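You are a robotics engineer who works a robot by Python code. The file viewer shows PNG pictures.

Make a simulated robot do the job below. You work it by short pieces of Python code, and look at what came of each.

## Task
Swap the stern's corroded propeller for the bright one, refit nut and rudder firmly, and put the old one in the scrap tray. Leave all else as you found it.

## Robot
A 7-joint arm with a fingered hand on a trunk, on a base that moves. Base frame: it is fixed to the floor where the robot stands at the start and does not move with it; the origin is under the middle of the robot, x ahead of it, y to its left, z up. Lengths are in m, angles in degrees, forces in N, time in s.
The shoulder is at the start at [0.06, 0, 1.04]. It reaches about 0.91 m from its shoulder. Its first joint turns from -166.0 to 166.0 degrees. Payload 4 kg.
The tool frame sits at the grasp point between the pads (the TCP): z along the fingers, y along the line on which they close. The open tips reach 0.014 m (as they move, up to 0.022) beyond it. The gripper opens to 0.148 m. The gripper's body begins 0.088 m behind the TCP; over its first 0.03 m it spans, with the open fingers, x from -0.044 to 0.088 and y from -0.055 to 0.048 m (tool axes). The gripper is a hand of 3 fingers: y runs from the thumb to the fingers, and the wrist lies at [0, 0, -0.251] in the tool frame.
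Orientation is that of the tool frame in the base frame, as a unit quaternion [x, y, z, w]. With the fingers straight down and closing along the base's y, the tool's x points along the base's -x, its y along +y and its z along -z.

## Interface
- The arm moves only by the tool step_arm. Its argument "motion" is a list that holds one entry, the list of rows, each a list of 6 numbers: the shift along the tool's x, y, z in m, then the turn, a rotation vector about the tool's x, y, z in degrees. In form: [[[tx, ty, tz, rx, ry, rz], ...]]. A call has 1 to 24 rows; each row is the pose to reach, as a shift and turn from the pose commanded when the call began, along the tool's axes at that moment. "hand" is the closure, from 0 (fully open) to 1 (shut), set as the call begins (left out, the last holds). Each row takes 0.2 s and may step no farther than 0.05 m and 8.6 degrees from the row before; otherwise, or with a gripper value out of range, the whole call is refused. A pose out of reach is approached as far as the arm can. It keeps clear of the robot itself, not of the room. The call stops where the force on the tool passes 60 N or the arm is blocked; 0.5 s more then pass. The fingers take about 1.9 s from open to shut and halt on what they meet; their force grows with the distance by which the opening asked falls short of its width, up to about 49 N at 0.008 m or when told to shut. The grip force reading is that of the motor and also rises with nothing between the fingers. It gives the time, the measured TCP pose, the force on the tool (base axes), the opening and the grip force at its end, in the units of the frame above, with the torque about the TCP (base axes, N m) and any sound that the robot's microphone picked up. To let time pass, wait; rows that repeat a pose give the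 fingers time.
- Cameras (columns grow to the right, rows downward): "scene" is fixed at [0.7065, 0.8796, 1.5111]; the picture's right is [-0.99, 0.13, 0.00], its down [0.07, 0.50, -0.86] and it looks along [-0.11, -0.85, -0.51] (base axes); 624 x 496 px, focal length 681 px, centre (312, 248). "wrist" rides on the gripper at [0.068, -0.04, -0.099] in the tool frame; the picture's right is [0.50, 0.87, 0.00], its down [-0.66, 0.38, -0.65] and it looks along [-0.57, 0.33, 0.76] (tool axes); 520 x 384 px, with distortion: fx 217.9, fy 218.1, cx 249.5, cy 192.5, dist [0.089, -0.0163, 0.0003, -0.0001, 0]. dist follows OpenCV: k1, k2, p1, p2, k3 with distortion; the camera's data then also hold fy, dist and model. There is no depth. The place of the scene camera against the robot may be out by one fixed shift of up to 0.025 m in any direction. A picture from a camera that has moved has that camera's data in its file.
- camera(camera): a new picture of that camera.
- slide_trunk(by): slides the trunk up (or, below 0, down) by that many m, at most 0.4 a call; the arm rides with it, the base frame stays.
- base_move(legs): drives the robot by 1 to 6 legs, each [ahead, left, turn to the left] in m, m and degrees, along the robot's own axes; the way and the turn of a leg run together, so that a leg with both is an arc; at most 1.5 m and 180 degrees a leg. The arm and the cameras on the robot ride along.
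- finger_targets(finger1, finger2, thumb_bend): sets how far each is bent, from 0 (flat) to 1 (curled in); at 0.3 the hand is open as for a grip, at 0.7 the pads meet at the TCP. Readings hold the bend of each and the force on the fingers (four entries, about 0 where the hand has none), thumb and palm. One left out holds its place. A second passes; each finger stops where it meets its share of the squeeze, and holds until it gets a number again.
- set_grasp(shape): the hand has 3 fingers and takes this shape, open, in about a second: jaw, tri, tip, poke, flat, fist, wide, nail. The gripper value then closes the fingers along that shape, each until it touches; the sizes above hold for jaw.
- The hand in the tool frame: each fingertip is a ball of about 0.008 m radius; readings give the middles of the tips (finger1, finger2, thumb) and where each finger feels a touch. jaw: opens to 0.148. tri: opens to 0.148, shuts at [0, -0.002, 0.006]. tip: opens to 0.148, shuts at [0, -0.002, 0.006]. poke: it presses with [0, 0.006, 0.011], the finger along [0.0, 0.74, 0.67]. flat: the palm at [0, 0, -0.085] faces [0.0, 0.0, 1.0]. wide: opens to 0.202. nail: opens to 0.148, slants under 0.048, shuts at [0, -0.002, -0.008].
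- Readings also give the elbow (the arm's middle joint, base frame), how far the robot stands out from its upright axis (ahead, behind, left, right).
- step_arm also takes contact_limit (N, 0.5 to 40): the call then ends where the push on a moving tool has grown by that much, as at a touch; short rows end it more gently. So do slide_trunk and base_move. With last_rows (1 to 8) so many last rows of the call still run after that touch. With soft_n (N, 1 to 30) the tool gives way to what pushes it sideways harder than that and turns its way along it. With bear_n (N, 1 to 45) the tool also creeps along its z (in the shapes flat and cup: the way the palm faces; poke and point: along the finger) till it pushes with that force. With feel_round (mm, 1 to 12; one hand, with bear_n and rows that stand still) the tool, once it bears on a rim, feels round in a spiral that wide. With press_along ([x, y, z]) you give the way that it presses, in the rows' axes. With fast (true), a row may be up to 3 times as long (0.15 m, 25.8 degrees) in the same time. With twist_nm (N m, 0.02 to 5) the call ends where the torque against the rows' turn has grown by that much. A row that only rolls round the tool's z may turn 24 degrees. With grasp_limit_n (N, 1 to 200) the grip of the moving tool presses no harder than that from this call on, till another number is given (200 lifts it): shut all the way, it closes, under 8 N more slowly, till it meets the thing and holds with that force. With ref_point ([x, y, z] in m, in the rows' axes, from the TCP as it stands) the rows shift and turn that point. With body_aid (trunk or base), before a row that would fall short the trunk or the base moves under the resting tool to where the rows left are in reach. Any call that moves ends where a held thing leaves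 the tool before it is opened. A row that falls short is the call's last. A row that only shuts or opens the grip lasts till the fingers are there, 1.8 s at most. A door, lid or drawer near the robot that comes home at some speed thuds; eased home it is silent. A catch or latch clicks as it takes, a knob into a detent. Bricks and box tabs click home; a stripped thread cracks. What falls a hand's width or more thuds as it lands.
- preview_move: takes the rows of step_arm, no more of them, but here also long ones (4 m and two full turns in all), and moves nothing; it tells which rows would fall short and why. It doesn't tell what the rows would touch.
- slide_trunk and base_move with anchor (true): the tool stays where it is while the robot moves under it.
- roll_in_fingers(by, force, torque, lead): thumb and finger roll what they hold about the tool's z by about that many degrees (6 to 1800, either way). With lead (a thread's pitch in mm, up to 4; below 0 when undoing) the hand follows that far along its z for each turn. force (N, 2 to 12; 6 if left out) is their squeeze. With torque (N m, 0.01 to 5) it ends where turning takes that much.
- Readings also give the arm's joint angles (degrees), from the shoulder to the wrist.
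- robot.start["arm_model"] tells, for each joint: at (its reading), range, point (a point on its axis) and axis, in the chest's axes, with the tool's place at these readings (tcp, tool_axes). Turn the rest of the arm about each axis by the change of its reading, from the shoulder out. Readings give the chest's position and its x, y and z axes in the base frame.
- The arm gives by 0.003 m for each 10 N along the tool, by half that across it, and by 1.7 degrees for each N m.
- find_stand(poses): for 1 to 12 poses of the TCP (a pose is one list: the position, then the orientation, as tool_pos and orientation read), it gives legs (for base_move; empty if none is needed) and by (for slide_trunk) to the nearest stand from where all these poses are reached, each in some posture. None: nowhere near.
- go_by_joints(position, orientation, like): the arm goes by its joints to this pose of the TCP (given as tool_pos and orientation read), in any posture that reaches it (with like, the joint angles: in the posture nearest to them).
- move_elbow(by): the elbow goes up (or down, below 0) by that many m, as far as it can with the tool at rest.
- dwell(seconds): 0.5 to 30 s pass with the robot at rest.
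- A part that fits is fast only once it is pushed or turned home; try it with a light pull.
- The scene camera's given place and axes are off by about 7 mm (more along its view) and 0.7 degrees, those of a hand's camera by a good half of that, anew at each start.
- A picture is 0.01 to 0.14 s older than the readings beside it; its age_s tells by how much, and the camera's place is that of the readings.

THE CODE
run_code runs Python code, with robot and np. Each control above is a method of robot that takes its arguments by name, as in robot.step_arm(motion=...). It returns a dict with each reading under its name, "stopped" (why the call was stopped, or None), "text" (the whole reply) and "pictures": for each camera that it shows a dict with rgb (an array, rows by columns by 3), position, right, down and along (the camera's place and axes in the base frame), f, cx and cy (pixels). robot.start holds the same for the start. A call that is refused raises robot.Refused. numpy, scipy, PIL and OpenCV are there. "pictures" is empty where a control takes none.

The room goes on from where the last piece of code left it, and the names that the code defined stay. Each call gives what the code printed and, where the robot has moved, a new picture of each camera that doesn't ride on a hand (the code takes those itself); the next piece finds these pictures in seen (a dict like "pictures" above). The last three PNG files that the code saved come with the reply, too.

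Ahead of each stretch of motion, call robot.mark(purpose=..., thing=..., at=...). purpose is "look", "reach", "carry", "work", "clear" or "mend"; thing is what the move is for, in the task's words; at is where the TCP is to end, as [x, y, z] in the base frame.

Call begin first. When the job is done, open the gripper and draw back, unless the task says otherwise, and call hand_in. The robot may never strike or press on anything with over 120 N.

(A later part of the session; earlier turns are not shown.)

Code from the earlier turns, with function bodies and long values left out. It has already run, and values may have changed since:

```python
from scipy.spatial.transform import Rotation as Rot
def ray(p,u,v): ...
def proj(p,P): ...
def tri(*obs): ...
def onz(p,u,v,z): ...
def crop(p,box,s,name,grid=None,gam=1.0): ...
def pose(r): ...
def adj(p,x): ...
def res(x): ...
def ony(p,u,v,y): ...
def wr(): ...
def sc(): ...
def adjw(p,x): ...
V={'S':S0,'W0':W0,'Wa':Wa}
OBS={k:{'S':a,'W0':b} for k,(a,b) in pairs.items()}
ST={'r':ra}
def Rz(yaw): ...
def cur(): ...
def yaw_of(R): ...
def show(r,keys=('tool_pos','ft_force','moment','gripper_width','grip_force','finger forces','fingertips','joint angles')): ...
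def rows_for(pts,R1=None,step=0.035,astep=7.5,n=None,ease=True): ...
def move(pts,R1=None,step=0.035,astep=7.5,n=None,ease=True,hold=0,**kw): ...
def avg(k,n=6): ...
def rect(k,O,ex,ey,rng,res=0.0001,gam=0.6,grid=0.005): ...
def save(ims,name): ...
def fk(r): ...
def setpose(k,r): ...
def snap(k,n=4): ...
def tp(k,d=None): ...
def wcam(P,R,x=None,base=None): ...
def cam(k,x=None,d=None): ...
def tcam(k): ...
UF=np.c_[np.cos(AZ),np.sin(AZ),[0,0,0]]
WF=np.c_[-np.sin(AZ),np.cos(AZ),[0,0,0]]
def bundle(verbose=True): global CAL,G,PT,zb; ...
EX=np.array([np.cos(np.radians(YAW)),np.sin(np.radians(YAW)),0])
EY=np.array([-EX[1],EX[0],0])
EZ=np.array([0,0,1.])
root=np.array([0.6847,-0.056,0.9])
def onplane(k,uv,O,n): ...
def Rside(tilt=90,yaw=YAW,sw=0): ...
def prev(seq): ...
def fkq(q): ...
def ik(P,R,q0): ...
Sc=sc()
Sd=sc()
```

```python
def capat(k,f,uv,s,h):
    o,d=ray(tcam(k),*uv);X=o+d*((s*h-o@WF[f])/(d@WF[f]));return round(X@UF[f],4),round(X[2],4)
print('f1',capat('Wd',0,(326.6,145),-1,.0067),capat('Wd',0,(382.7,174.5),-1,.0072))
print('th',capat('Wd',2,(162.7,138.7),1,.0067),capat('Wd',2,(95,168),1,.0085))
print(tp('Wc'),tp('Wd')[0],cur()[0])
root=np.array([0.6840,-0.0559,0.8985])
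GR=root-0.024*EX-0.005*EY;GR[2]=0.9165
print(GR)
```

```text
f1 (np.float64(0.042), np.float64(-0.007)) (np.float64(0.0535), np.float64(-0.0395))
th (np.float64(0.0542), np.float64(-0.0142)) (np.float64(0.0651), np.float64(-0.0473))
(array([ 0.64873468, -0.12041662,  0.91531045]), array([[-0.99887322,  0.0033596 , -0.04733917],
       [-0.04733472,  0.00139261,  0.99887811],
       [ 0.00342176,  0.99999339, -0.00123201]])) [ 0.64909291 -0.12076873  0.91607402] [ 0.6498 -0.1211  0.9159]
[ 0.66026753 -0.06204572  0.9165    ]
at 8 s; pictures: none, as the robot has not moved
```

```python
EST={'P':np.array([0.6490,-0.1206,0.9156]),'R':Rot.concatenate([Rot.from_matrix(tp('Wc')[1]),Rot.from_matrix(Rside(90))]).mean().as_matrix()}
def cur(): return EST['P'].copy(),EST['R'].copy()
def sync(w=1.0):
    P,R=pose(ST['r']);EST['P']=EST['P']*(1-w)+P*w
    EST['R']=Rot.from_matrix([EST['R'],R]).mean(weights=[1-w+1e-9,w]).as_matrix()
def move(pts,R1=None,step=0.035,astep=7.5,n=None,ease=True,hold=0,w=0.25,**kw):
    rows=rows_for(pts,R1,step,astep,n,ease);rows+=[rows[-1]]*hold
    r=show(robot.step_arm(motion=[rows],**kw))
    EST['P']=np.atleast_2d(pts)[-1].astype(float)
    if R1 is not None: EST['R']=R1
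    print('  meas-target mm',((pose(r)[0]-EST['P'])*1000).round(1))
    sync(1.0 if (r['stopped'] or 'bear_n' in kw or 'soft_n' in kw) else w);return r
robot.mark(purpose='reach',thing='rudder',at=GR.tolist())
move([GR-0.03*EY-0.002*EX,GR],Rside(90),step=0.012,contact_limit=5)
snap('We');crop(V['We'],(100,40,400,280),4,'a.png',20,0.6)
Se=sc();crop(Se,(210,210,320,330),8,'b.png',10,0.7)
```

```text
t 11.1 stopped: None yaw -54.97 z-axis [-0.0467  0.9989 -0.0027]
  tool_pos [0.6604, -0.06, 0.9153]; ft_force [0.5, 0.6, 0.3]; moment [0.03, 0.01, 0.0]; gripper_width 0.0529; grip_force 0.1; finger forces [0.0, 0.1, 0.0, 0.0, 0.0, 0.0]; fingertips [[0.023, 0.0129, 0.0055], [-0.0226, 0.0131, 0.0066], [0.0001, -0.0498, 0.0058]]; joint angles [38.5, 56.0, 15.4, 103.6, 55.3, 91.2, -155.1]
  >> joints allow a turn about the tool's z of: [340.0, -90.0]
  meas-target mm [ 0.1  2.  -1.2]
at 11 s; pictures: scene, a.png, b.png
```

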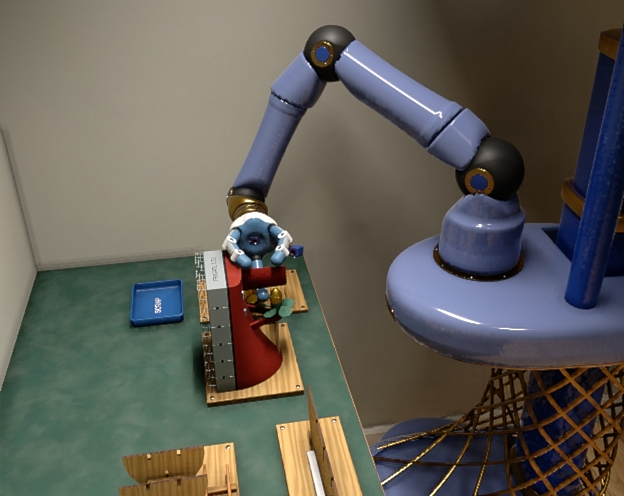

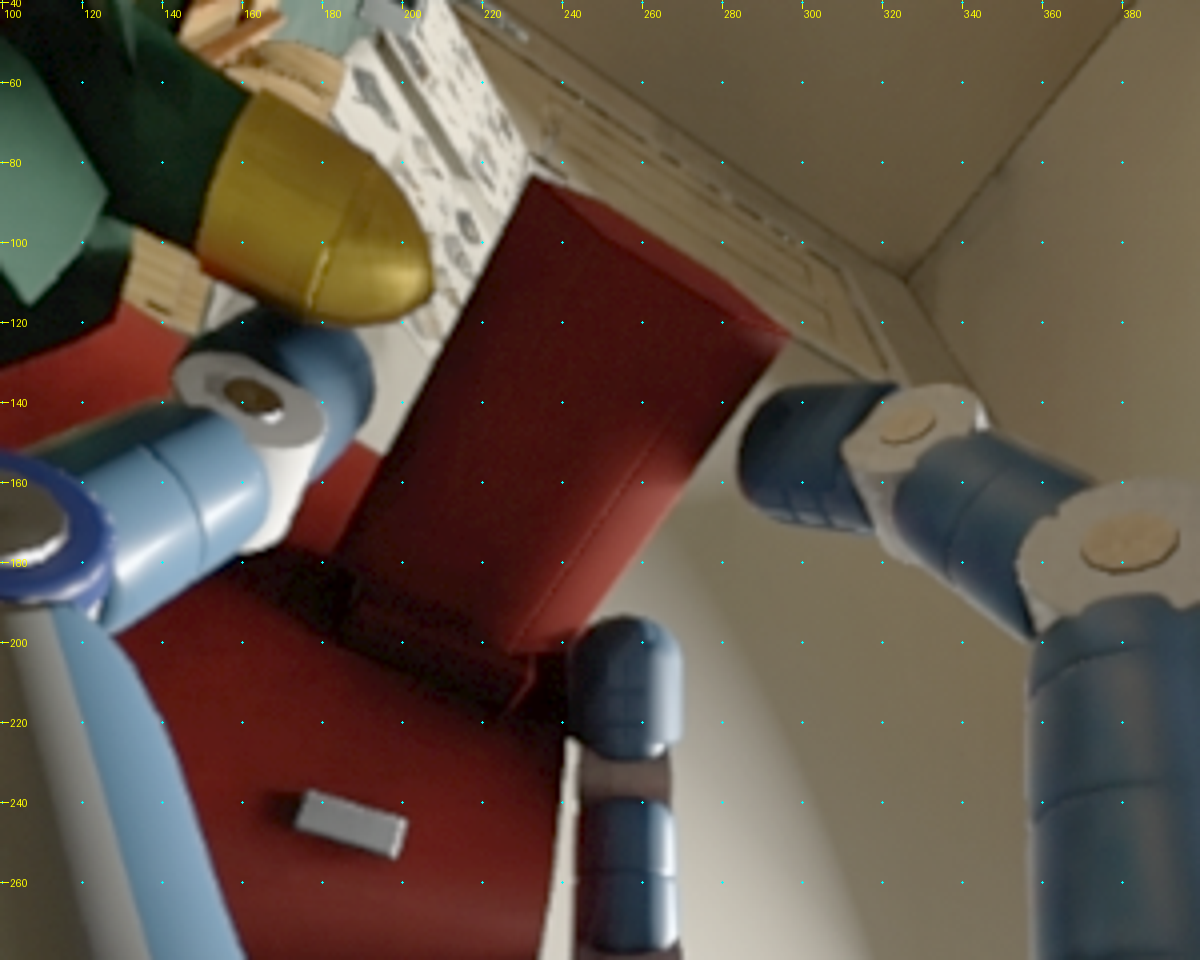

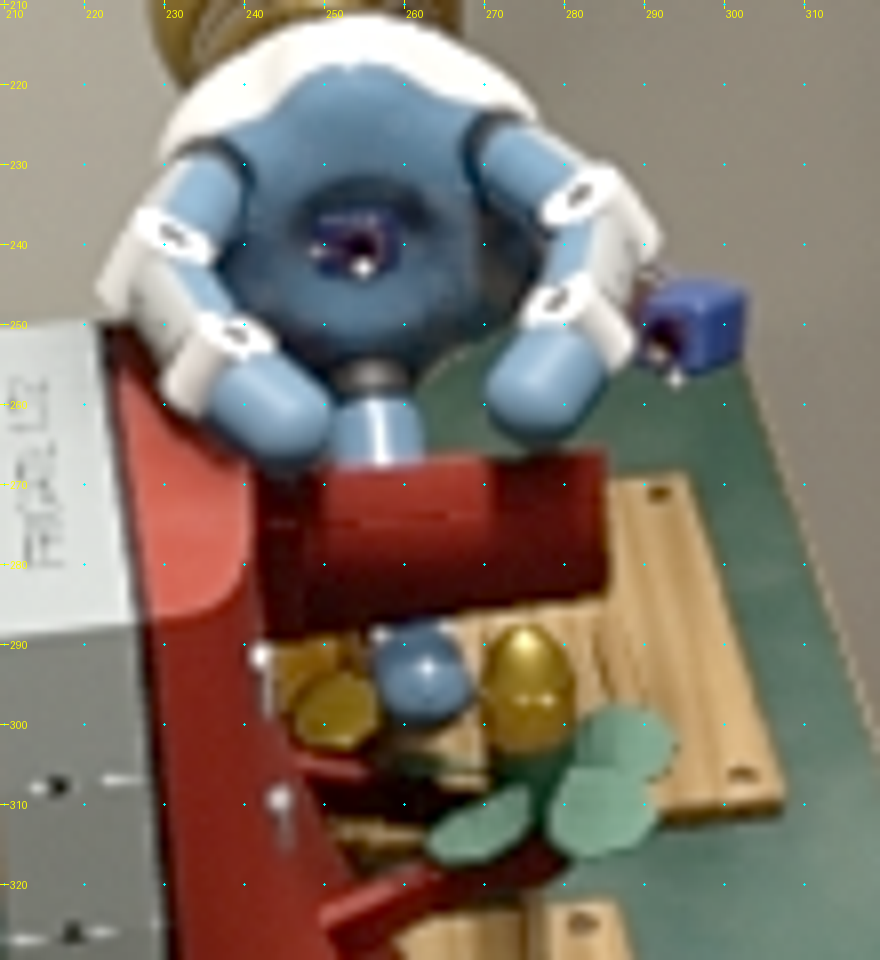

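```python
OBS['rudtipB']['We']=(232.3,82.8);OBS['rudtipT']['We']=(297,124.3);OBS['nuttip']['We']=(206.5,110.5)
bundle(False)
P,R=tp('We');print(P,V['We']['P'],V['We']['d'])
for k in('rudtipT','rudtipB','rudroot','nuttip','sockL','sockR'): print(k,PT[k].round(4),(R.T@(PT[k]-P)).round(4),proj(cam('We'),PT[k]).round(1))
save([rect(k,root,EX,EZ,(-.075,.02,-.075,.035),res=.00015,gam=.5) for k in('Wc','We')],'b.png')
```

```text
CAL [-0.0056  0.0056 -0.0074 -0.0015 -0.0051 -0.0051 -0.0043  0.0015 -0.0047 -0.0079  0.0003 -0.011 ] zb 0.7291 cost 80.5 sd [0.0003 0.0006 0.0008 0.0023 0.0018 0.0016 0.0008] G [ 0.0659 -0.0457  0.0072  0.0776 -0.0139  0.0067  0.0062]
[ 0.65951345 -0.06059076  0.91632989] [ 0.65979615 -0.06075377  0.91576085] [-0.00028269  0.00016301  0.00056904 -0.00007611 -0.00014502 -0.00004305]
rudtipT [ 0.621  -0.0585  0.9165] [0.0384 0.     0.0038] [[297.  123.3]]
rudtipB [ 0.6206 -0.0607  0.8795] [ 0.0387 -0.037   0.0018] [[232.5  83. ]]
rudroot [ 0.6835 -0.0554  0.9181] [-0.0242  0.0019  0.0041] [[240.7 201. ]]
nuttip [ 0.6385 -0.058   0.8743] [ 0.0207 -0.0421  0.0037] [[206.5 110.9]]
sockL [ 0.6847 -0.0459  0.9111] [-0.0258 -0.0051  0.0135] [[231.5 189.6]]
sockR [ 0.6858 -0.0659  0.9108] [-0.0261 -0.0055 -0.0065] [[228.6 210. ]]
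at 11 s; pictures: b.png
```

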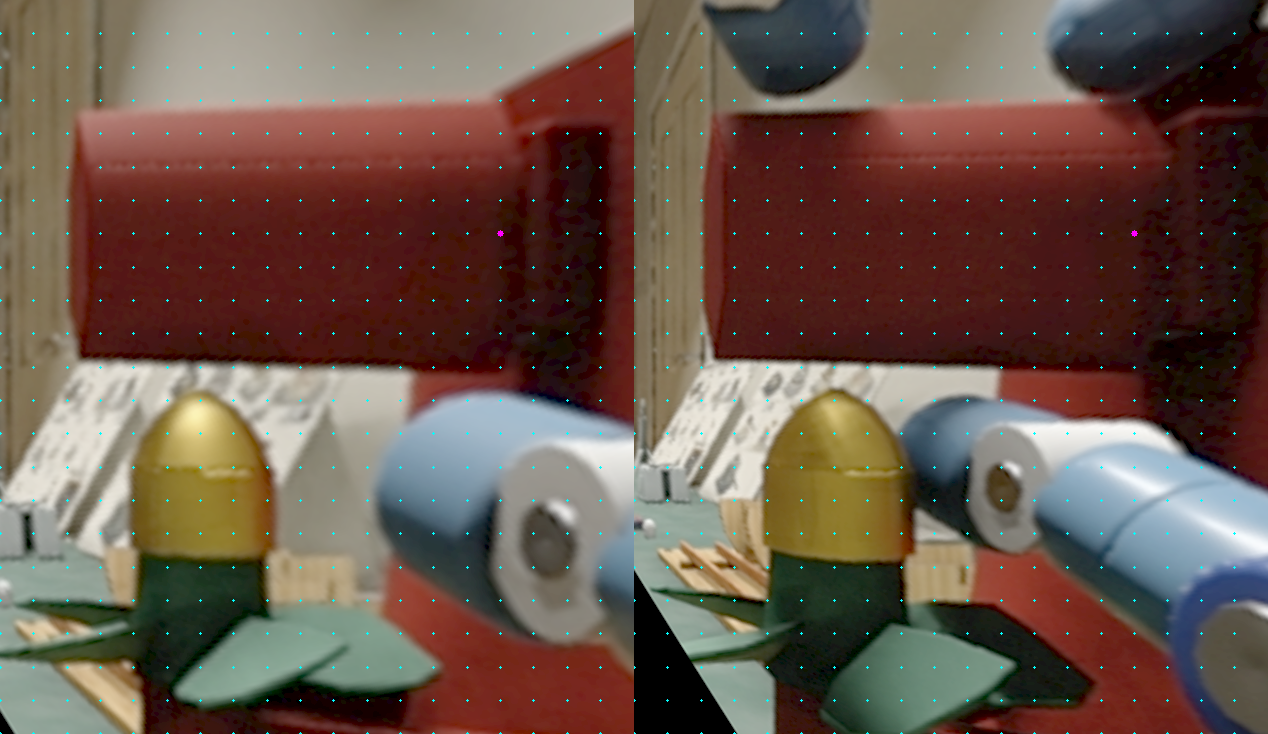

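```python
EST['P']=tp('We')[0].copy()
robot.mark(purpose='reach',thing='rudder',at=(EST['P']-0.0015*EY).tolist())
move(EST['P']-0.0015*EY,n=1,grasp_limit_n=30)
r=show(robot.finger_targets(finger1=0.75,finger2=0.75,thumb_bend=0.62));print(r['text'])
snap('Wf');crop(V['Wf'],(100,40,400,280),4,'a.png',20,0.6)
Sf=sc();crop(Sf,(210,210,320,330),8,'b.png',10,0.7)
```

```text
t 11.6 stopped: None yaw -54.97 z-axis [-0.0467  0.9989 -0.0027]
  tool_pos [0.6586, -0.0633, 0.9166]; ft_force [-1.4, 0.7, 0.7]; moment [-0.02, 0.01, 0.01]; gripper_width 0.0529; grip_force 0.1; finger forces [0.0, 0.0, 0.0, 0.0, 0.0, 0.0]; fingertips [[0.023, 0.0129, 0.0055], [-0.0226, 0.0131, 0.0066], [0.0001, -0.0498, 0.0058]]; joint angles [38.6, 56.0, 15.3, 103.5, 55.1, 91.4, -155.0]
  >> joints allow a turn about the tool's z of: [340.0, -90.0]
  meas-target mm [-1.  -1.2  0.3]
t 12.8 stopped: None yaw -62.06 z-axis [-0.0481  0.9988 -0.0027]
  tool_pos [0.6604, -0.0654, 0.917]; ft_force [-0.9, -6.0, 0.9]; moment [-0.02, -0.01, 0.05]; gripper_width 0.0332; grip_force 33.4; finger forces [20.5, 24.7, 0.1, 0.0, 21.9, 0.1]; fingertips [[0.0062, 0.0033, 0.0015], [-0.0044, 0.0041, 0.0013], [0.0011, -0.0438, 0.01]]; joint angles [38.7, 56.1, 15.3, 103.2, 54.9, 91.7, -154.9]
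  >> mean force: [-0.53, -2.32, -0.48]
  >> touch: [[0.0041, 0.0016, 0.0049], [-0.0057, 0.0003, 0.0044], [0.0005, -0.0394, 0.0072]]
time_s: 12.8
tool_pos: [0.6604, -0.0654, 0.917]
orientation: [-0.015, 0.708, 0.706, -0.019]
ft_force: [-0.9, -6.0, 0.9]
mean force: [-0.53, -2.32, -0.48]
moment: [-0.02, -0.01, 0.05]
gripper_width: 0.0332
grip_force: 33.4
shape: fingers
bend: [0.72, 0.72, 0.56]
finger forces: [20.5, 24.7, 0.1, 0.0, 21.9, 0.1]
fingertips: [[0.0062, 0.0033, 0.0015], [-0.0044, 0.0041, 0.0013], [0.0011, -0.0438, 0.01]]
touch: [[0.0041, 0.0016, 0.0049], [-0.0057, 0.0003, 0.0044], [0.0005, -0.0394, 0.0072]]
joint angles: [38.7, 56.1, 15.3, 103.2, 54.9, 91.7, -154.9]
elbow: [0.5074, -0.2937, 1.1976]
trunk travel left (down, up): [-0.475, 0.115]
robot x, y, heading: [0.2123, -0.114, -0.1]
stands out: [0.515, 0.35, 0.318, 0.32]
chest position: [0.208, -0.1121, 1.0394]
chest axes: [[1.0, -0.0037, 0.0001], [0.0037, 1.0, 0.0005], [-0.0001, -0.0005, 1.0]]
at 13 s; pictures: scene, a.png, b.png
```

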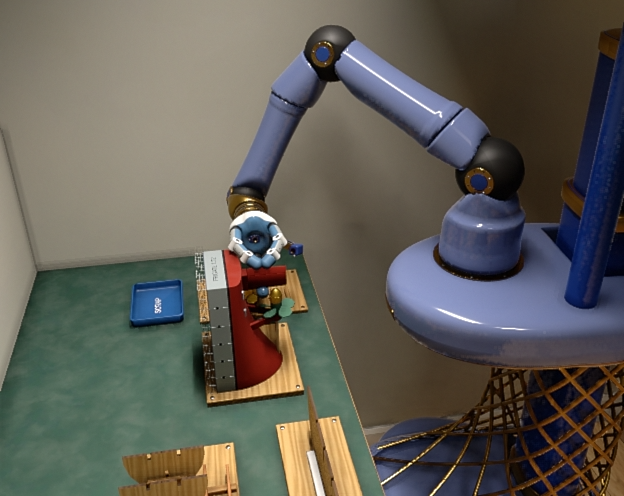

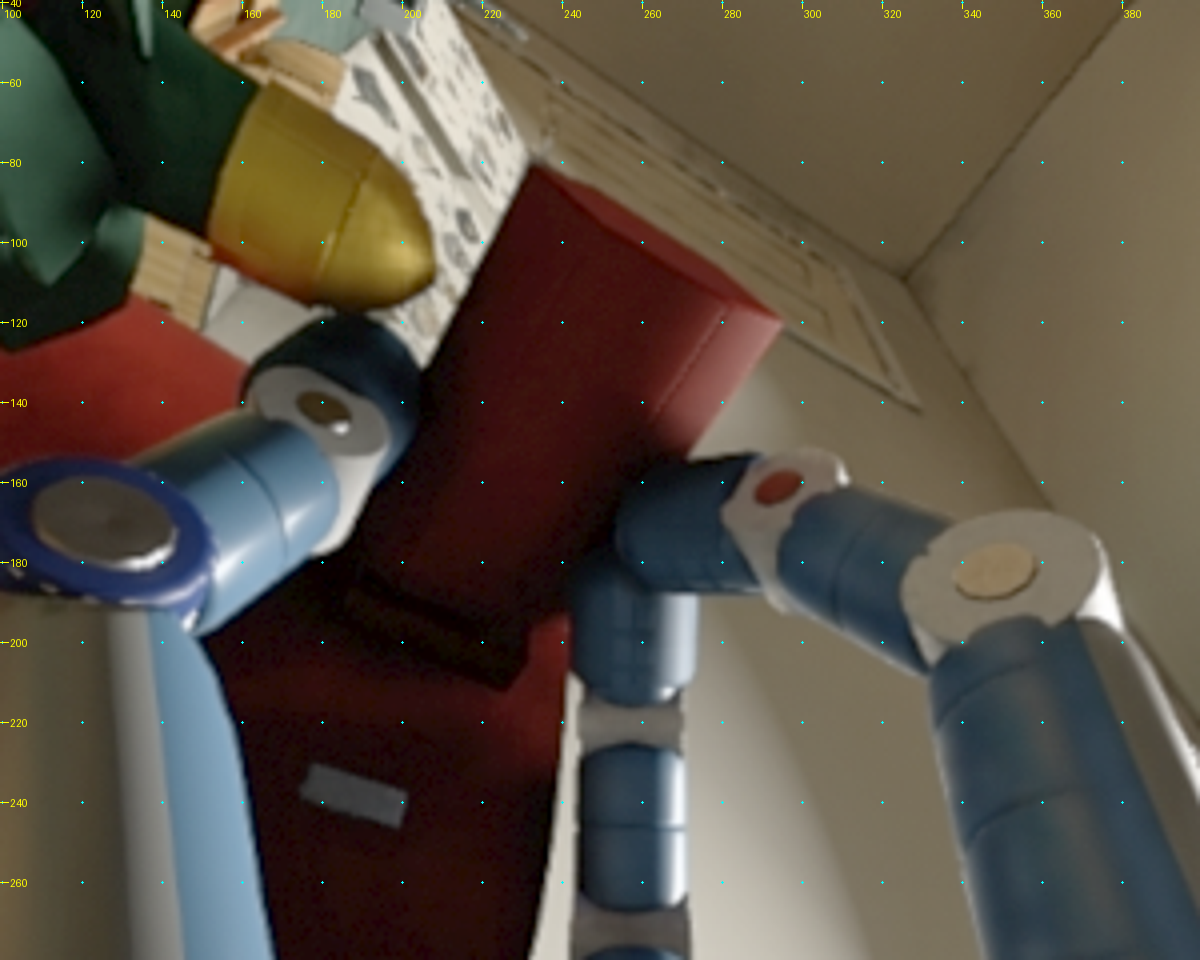

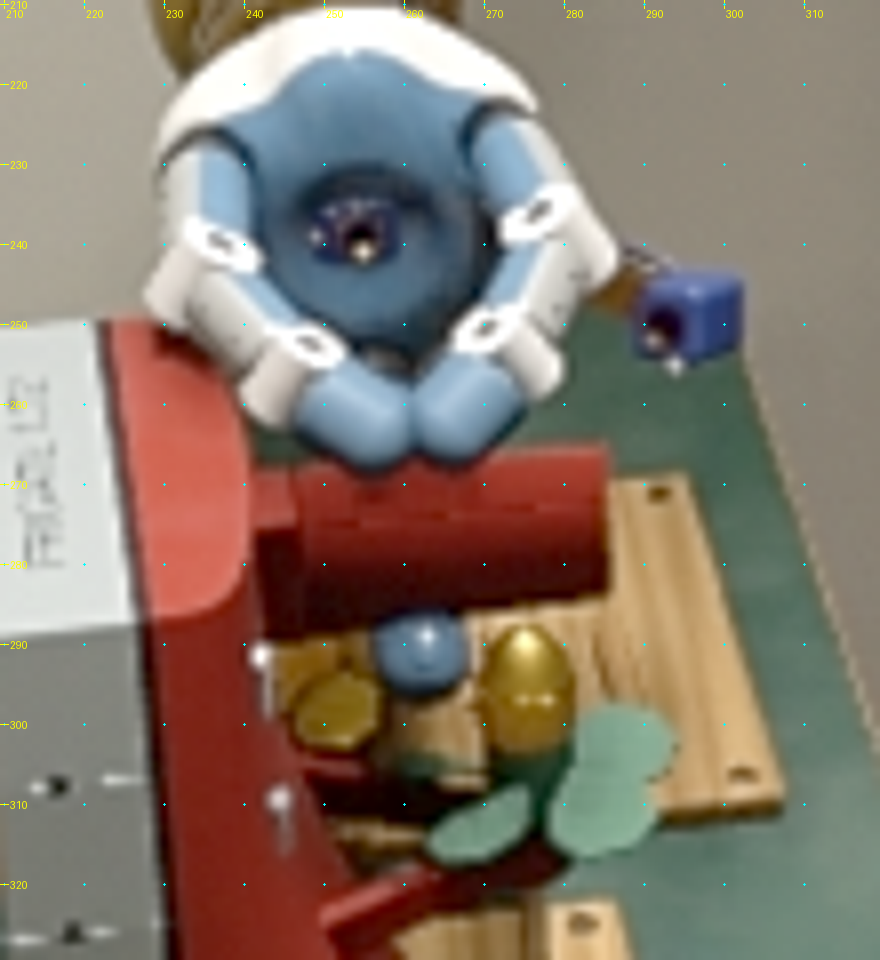

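```python
robot.mark(purpose='mend',thing='rudder',at=EST['P'].tolist())
r=show(robot.finger_targets(finger1=0.63,finger2=0.63,thumb_bend=0.48));print(r['bend'])
snap('Wg');crop(V['Wg'],(100,40,400,280),4,'a.png',20,0.6)
Sg=sc();crop(Sg,(210,210,320,330),8,'b.png',10,0.7)
print(V['Wg']['P'])
save([rect(k,root,EX,EZ,(-.075,.02,-.075,.035),res=.00015,gam=.5) for k in('We','Wg')],'c.png')
```

```text
t 14.0 stopped: None yaw -35.53 z-axis [-0.0467  0.9989 -0.0056]
  tool_pos [0.6612, -0.0629, 0.9152]; ft_force [-0.8, 0.5, -0.5]; moment [-0.02, 0.01, 0.0]; gripper_width 0.0537; grip_force 0.2; finger forces [0.0, 0.0, 0.1, 0.0, 0.0, 0.0]; fingertips [[0.0199, 0.0111, 0.0047], [-0.0192, 0.0113, 0.0047], [-0.0001, -0.0554, 0.009]]; joint angles [38.6, 56.0, 15.4, 103.4, 55.1, 91.4, -155.0]
  >> mean force: [-0.49, -1.53, 0.54]
[0.63, 0.63, 0.51]
[ 0.66061693 -0.06297183  0.91557441]
at 14 s; pictures: scene, a.png, b.png, c.png
```

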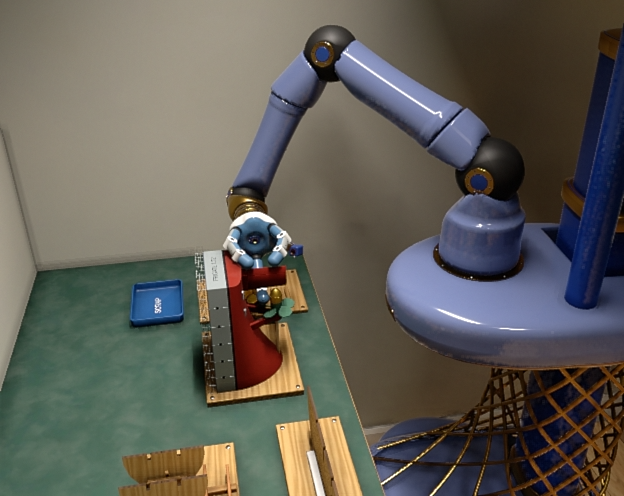

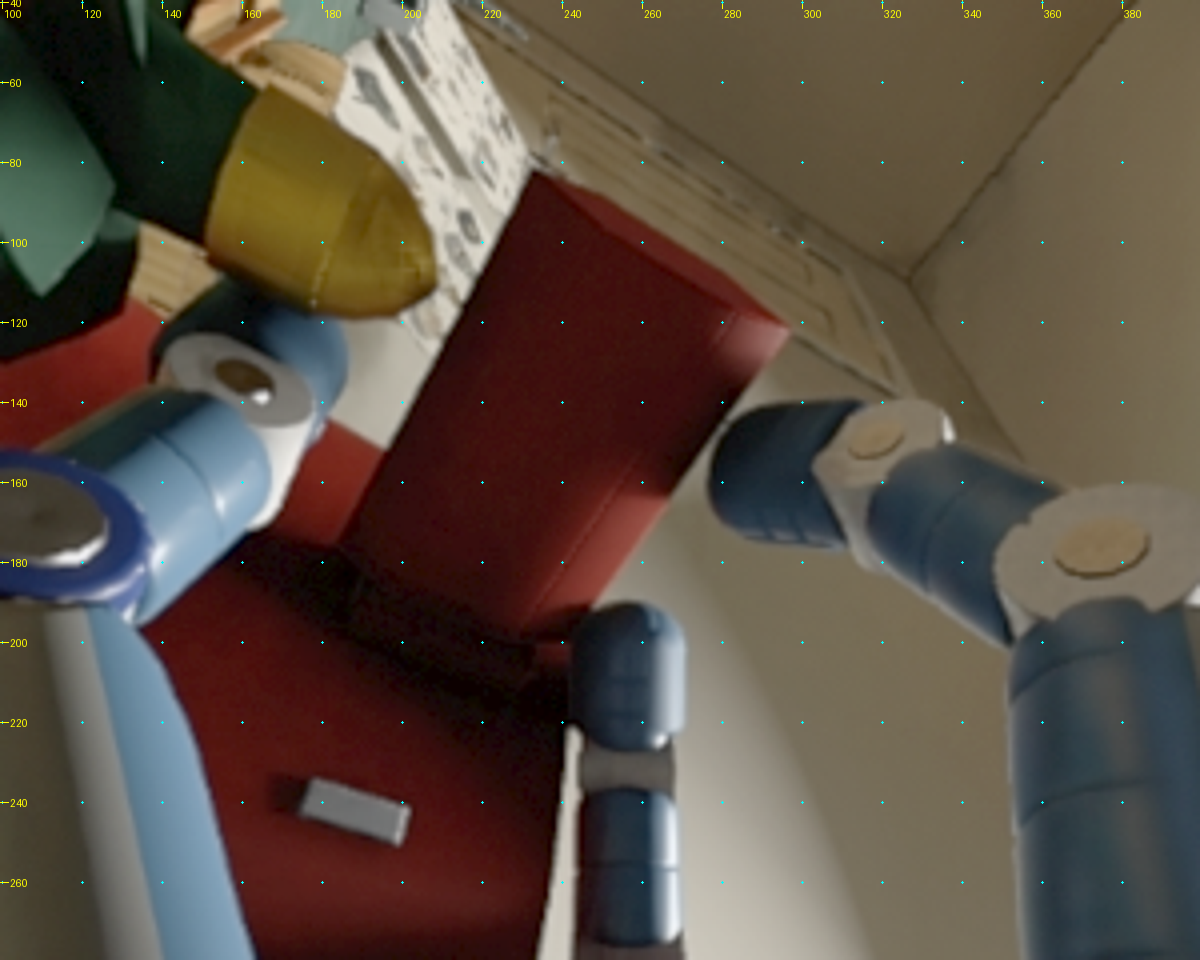

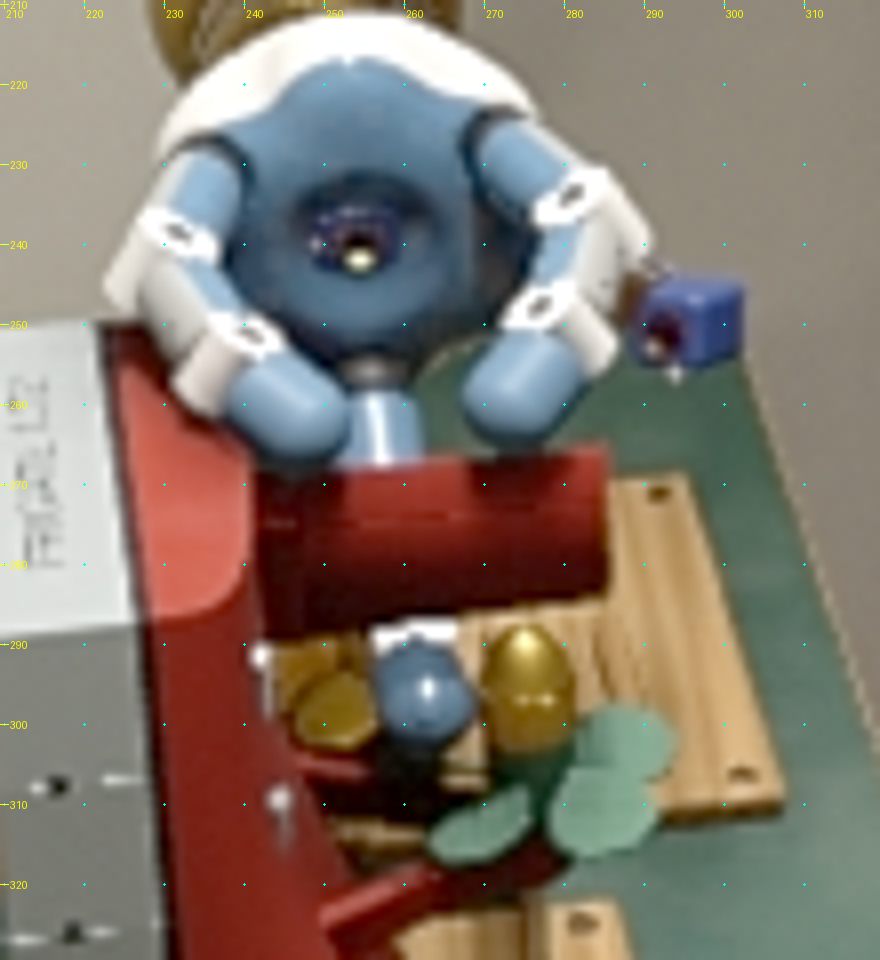

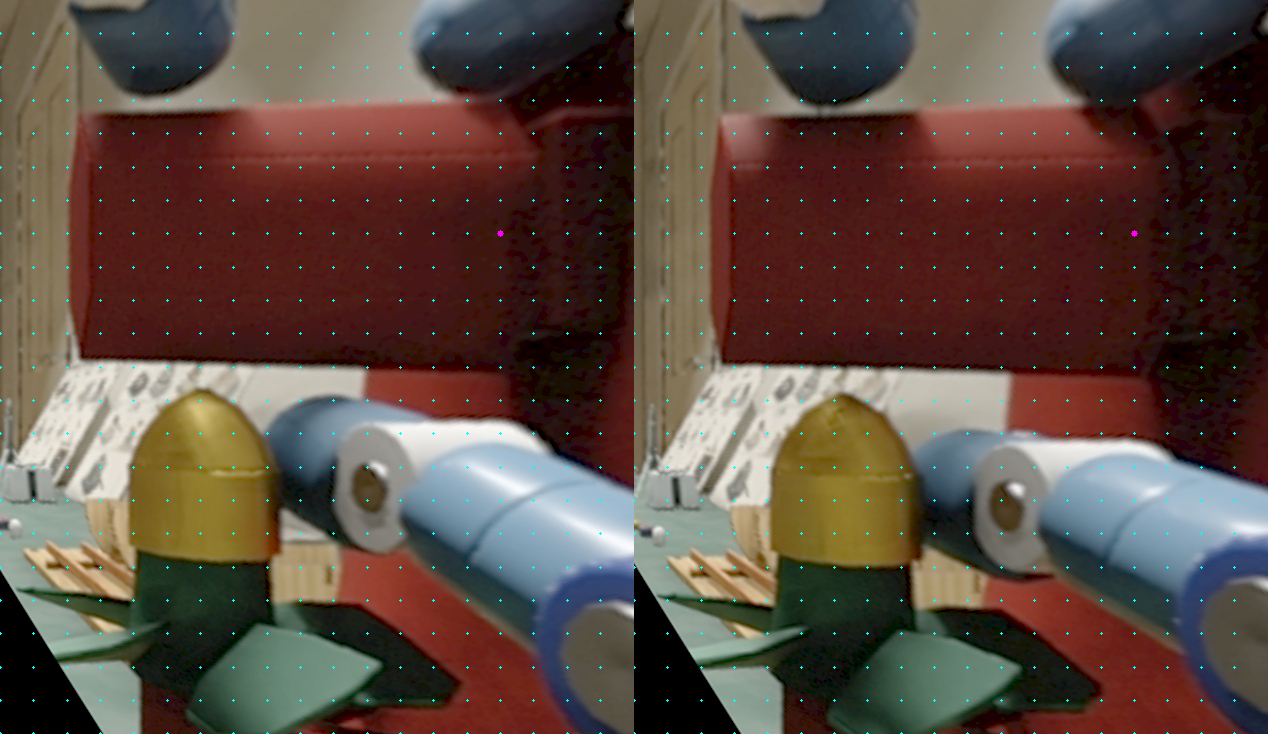

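```python
robot.mark(purpose='mend',thing='rudder',at=(EST['P']+0.0015*EY-0.0015*EZ).tolist())
move(EST['P']+0.0015*EY-0.0015*EZ,n=1,hold=1,grasp_limit_n=22)
r=show(robot.finger_targets(thumb_bend=0.57));print(r['bend'])
snap('Wh');crop(V['Wh'],(100,40,400,280),4,'a.png',20,0.6)
Sh=sc();crop(Sh,(210,210,320,330),8,'b.png',10,0.7)
print(V['Wh']['P'])
```

```text
t 14.5 stopped: None yaw -35.53 z-axis [-0.0467  0.9989 -0.0056]
  tool_pos [0.6609, -0.0622, 0.9159]; ft_force [-0.9, 0.1, -0.3]; moment [0.01, -0.01, -0.04]; gripper_width 0.0531; grip_force 0.6; finger forces [0.1, 0.1, 0.0, 0.1, 0.0, 0.0]; fingertips [[0.0173, 0.0102, 0.005], [-0.0193, 0.0099, 0.0059], [-0.0001, -0.0554, 0.009]]; joint angles [38.5, 56.2, 15.4, 103.4, 55.1, 91.2, -155.1]
  >> joints allow a turn about the tool's z of: [340.0, -90.0]
  meas-target mm [ 1.6 -1.3  1. ]
t 15.8 stopped: None yaw 91.38 z-axis [-0.0481  0.9988 -0.0001]
  tool_pos [0.6594, -0.0582, 0.9113]; ft_force [-0.7, 5.4, -6.8]; moment [0.08, -0.11, 0.0]; gripper_width 0.0373; grip_force 13.0; finger forces [0.8, 5.4, 0.0, 0.0, 19.1, 0.0]; fingertips [[0.0184, 0.0115, 0.0059], [-0.0174, 0.0107, 0.0054], [0.0, -0.0381, 0.0063]]; joint angles [38.5, 56.6, 15.5, 103.5, 55.1, 90.8, -155.9]
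  >> mean force: [-0.78, 2.38, -2.83]
  >> touch: [[0.0192, 0.0055, 0.0011], [-0.0327, 0.0135, -0.0089], [0.0001, -0.0339, 0.0011]]
[0.63, 0.63, 0.54]
[ 0.6596425  -0.05877039  0.912181  ]
at 16 s; pictures: scene, a.png, b.png
```

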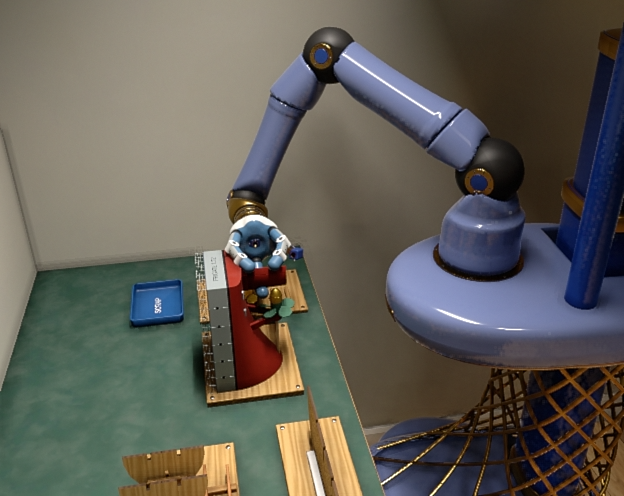

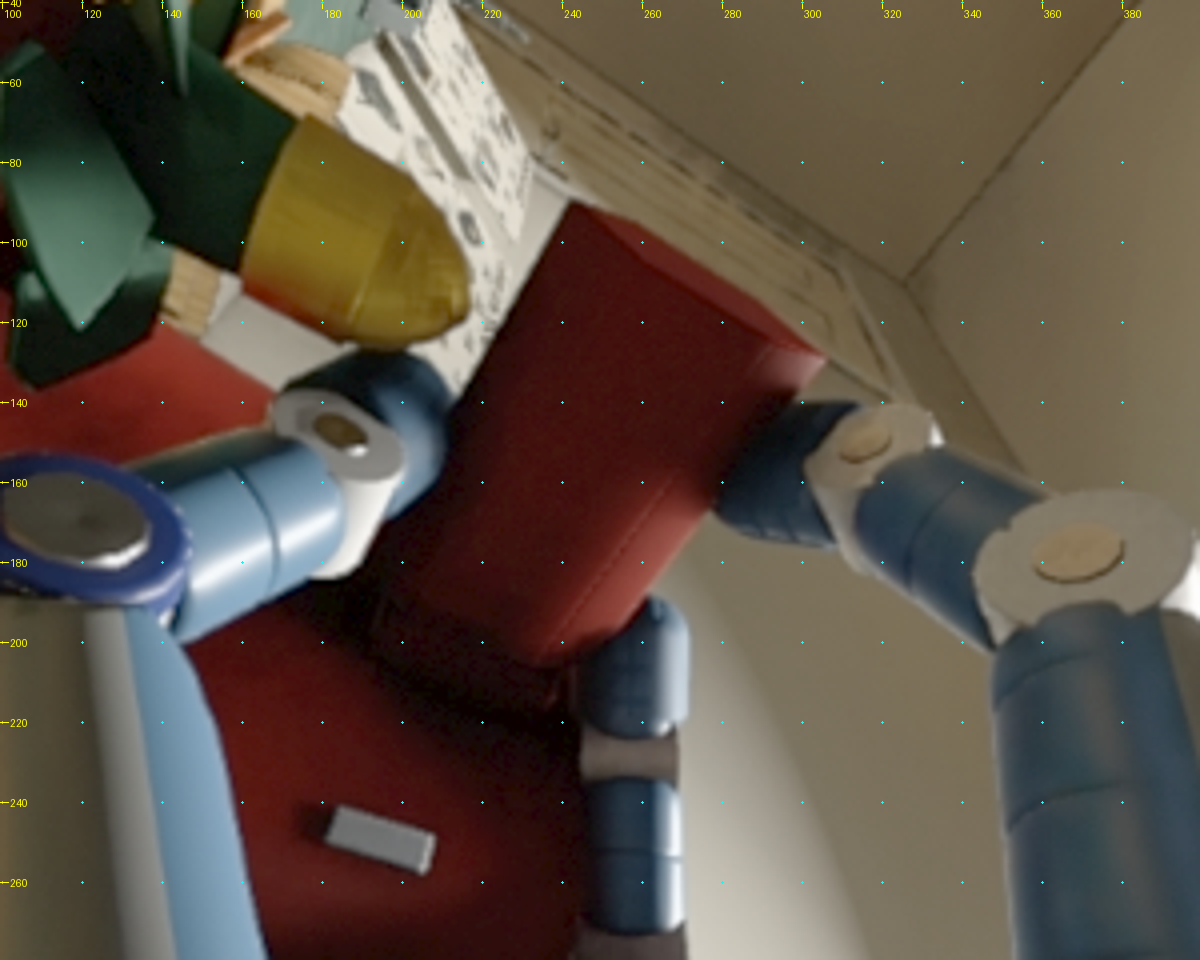

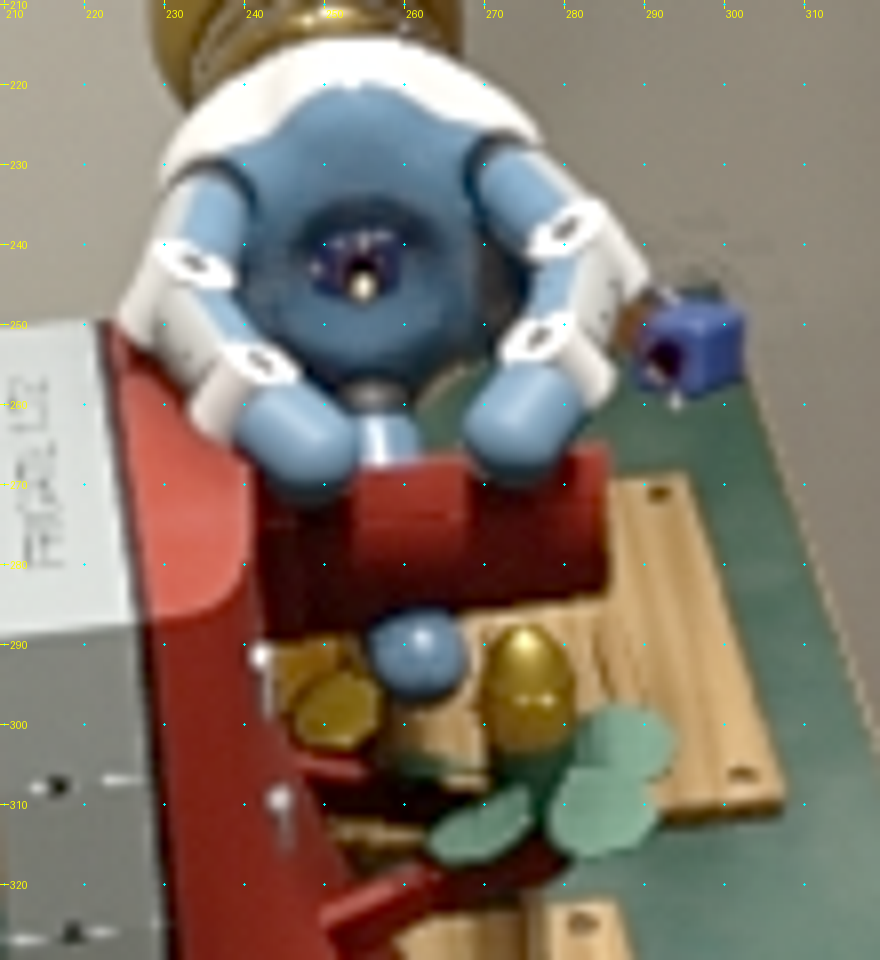

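```python
robot.mark(purpose='mend',thing='rudder',at=[0.6425,-0.0535,0.937])
r=show(robot.finger_targets(thumb_bend=0.47));print(r['bend'])
P=EST['P'].copy()
move([P-0.012*EY+0.002*EZ,P-0.032*EY+0.004*EZ],step=0.02)
RG=Rside(0,sw=-6);print(RG[:,2],RG[:,0])
```

```text
t 17.0 stopped: None yaw 46.38 z-axis [-0.0481  0.9988 -0.0029]
  tool_pos [0.6599, -0.0608, 0.9152]; ft_force [-0.1, 0.3, -0.3]; moment [-0.03, -0.01, -0.01]; gripper_width 0.0491; grip_force 0.3; finger forces [0.1, 0.3, 0.0, 0.1, 0.0, 0.0]; fingertips [[0.0173, 0.01, 0.006], [-0.0181, 0.0108, 0.0051], [0.0003, -0.0508, 0.006]]; joint angles [38.6, 56.2, 15.5, 103.4, 55.1, 91.1, -155.5]
  >> mean force: [-0.18, 1.42, -0.78]
  >> touch: [-, [-0.0182, 0.0039, 0.0038], -]
[0.63, 0.63, 0.47]
t 18.0 stopped: None yaw 46.38 z-axis [-0.0481  0.9988 -0.0029]
  tool_pos [0.6615, -0.0937, 0.92]; ft_force [0.3, 0.6, 0.3]; moment [0.0, -0.02, -0.02]; gripper_width 0.0491; grip_force 0.0; finger forces [0.0, 0.0, 0.1, 0.0, 0.0, 0.0]; fingertips [[0.0173, 0.01, 0.006], [-0.0177, 0.0102, 0.0066], [0.0003, -0.0508, 0.006]]; joint angles [40.8, 56.6, 14.4, 99.9, 52.8, 94.7, -153.7]
  >> joints allow a turn about the tool's z of: [330.0, -90.0]
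  meas-target mm [ 0.3 -0.5  0.9]
[ 0.10440809  0.00501508 -0.9945219 ] [-0.99337659 -0.0477153  -0.10452846]
at 18 s; pictures: scene
```

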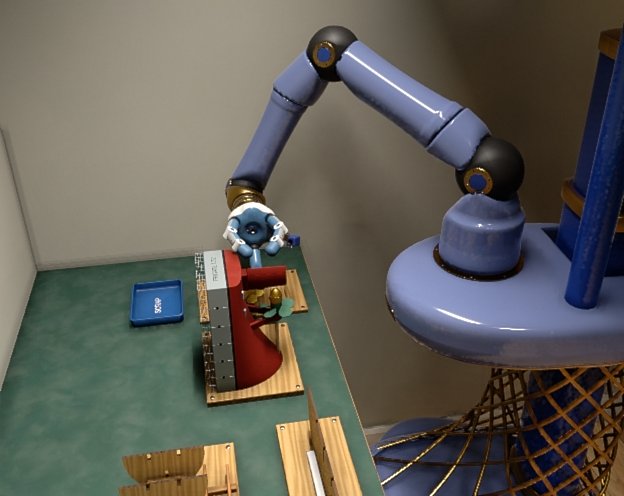

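```python
C=root-0.039*EX;C[2]=0.9015
GP=C+0.005*EY-0.006*RG[:,2];HOV=GP-0.032*RG[:,2];print(GP,HOV)
robot.mark(purpose='reach',thing='rudder',at=GP.tolist())
move([[0.647,-0.085,0.945],HOV],RG,hand=0.79)
snap('Wi');crop(V['Wi'],(100,40,400,280),4,'a.png',20,0.6)
Si=sc();crop(Si,(200,190,320,320),8,'b.png',10,0.7)
P,R=tp('Wi');print(P)
for k in('rudtipT','rudroot','sockL','sockR'): print(k,(R.T@(PT[k]-P)).round(4),proj(cam('Wi'),PT[k]).round(1))
```

```text
[ 0.64417857 -0.052807    0.90746713] [ 0.64083751 -0.05296748  0.93929183]
t 21.7 stopped: None yaw 2.42 z-axis [ 0.1078  0.0063 -0.9942]
  tool_pos [0.6413, -0.0533, 0.9396]; ft_force [-0.5, 0.2, -0.2]; moment [-0.02, -0.01, 0.0]; gripper_width 0.0305; grip_force 0.0; finger forces [0.0, 0.0, 0.0, 0.0, 0.1, 0.0]; fingertips [[0.0201, 0.0114, 0.0054], [-0.0199, 0.012, 0.0054], [0.0, -0.0231, 0.0062]]; joint angles [1.2, 7.3, 11.5, 122.8, -3.2, 43.9, -80.5]
  >> joints allow a turn about the tool's z of: [260.0, -90.0]
  meas-target mm [ 0.5 -0.3  0.3]
[ 0.64103653 -0.05294135  0.93949254]
rudtipT [ 0.0226 -0.0047  0.0206] [[269.8 129.5]]
rudroot [-0.0397 -0.0043  0.0259] [[225.4 191.3]]
sockL [-0.0405  0.0052  0.0331] [[235.9 190.7]]
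sockR [-0.0408 -0.0149  0.0334] [[213.7 180.9]]
at 22 s; pictures: scene, a.png, b.png
```

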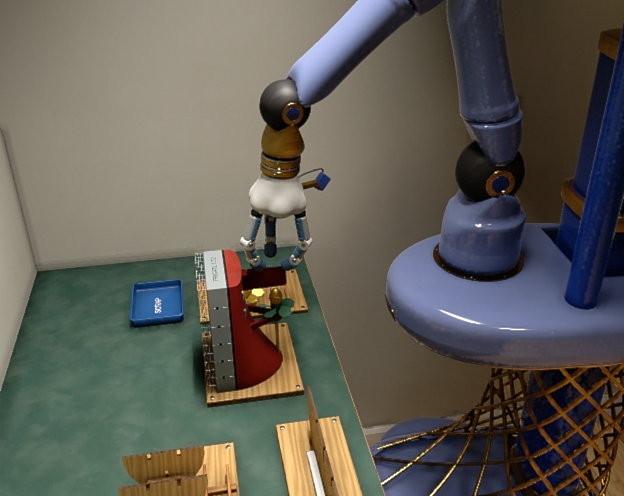

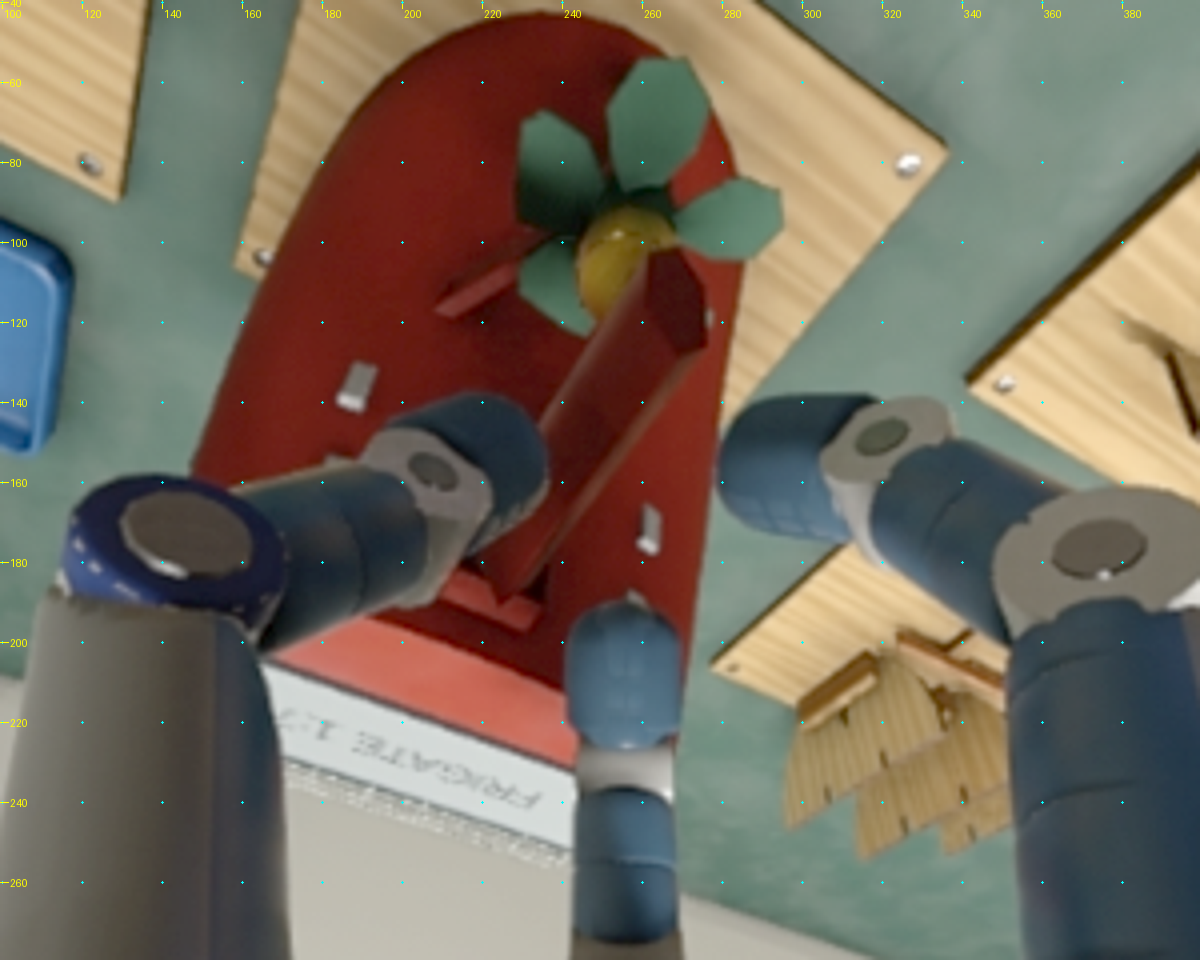

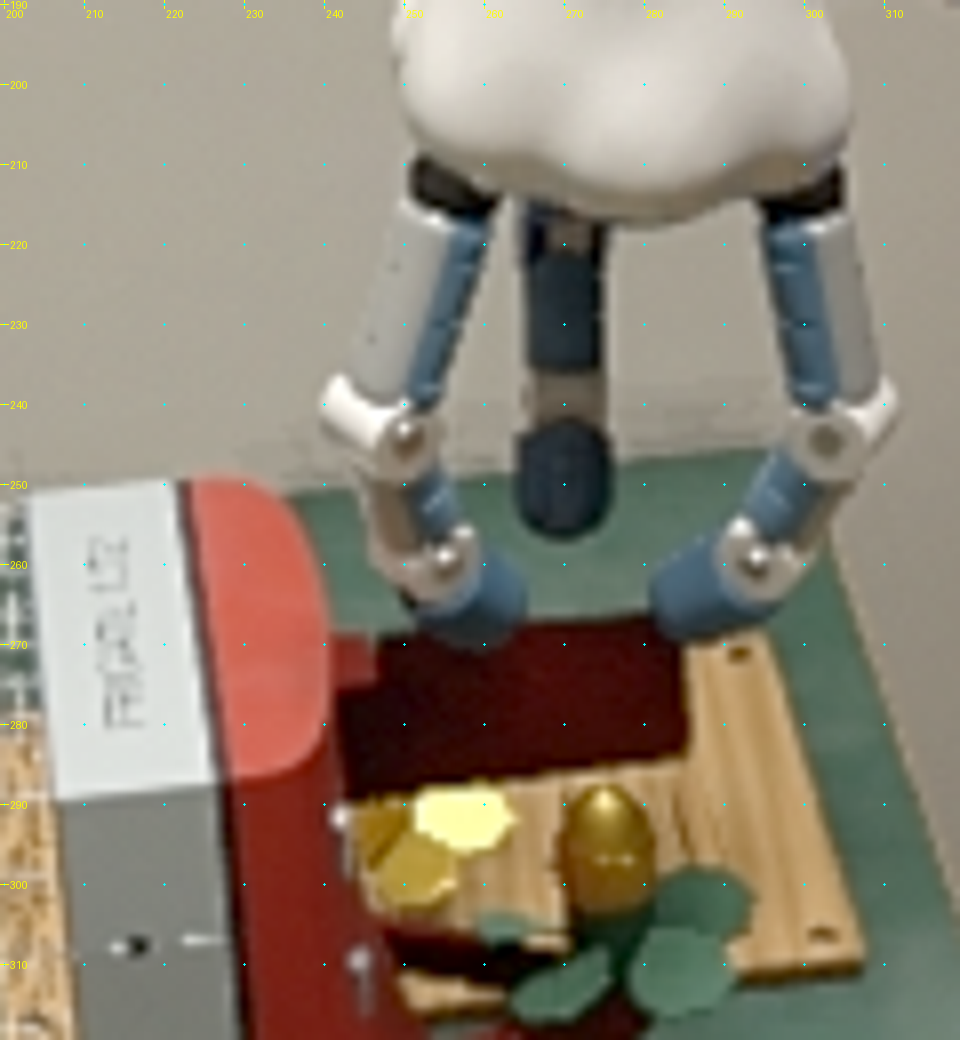

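```python
OBS['stern NL']['Wi']=(326.5,80.3);OBS['parts FL']['Wi']=(122,80.3);OBS['stern FR']['Wi']=(165.3,103.8);OBS['keel b']['Wi']=(350.7,135.5);OBS['fr']['Wi']=(283,206.2)
OBS['sockLb']['Wi']=(231.5,197.5);OBS['sockL']['Wi']=(235.5,190.7)
bundle(False)
tipc=root-0.0635*EX
save([rect(k,tipc,EY,EZ,(-.015,.015,-.03,.03),res=.00007,gam=.5) for k in('Wi','Wb','We')],'a.png')
crop(V['Wi'],(240,85,295,140),16,'b.png',10,0.5)
```

```text
CAL [-0.0044  0.0059 -0.0064 -0.001  -0.0052 -0.0063 -0.0044  0.0016 -0.0048 -0.0077  0.0008 -0.0112] zb 0.7291 cost 376.3 sd [0.0003 0.0006 0.0008 0.0022 0.0017 0.0016 0.0008] G [ 0.0659 -0.0458  0.0072  0.0777 -0.0139  0.0066  0.0062]
at 22 s; pictures: a.png, b.png
```

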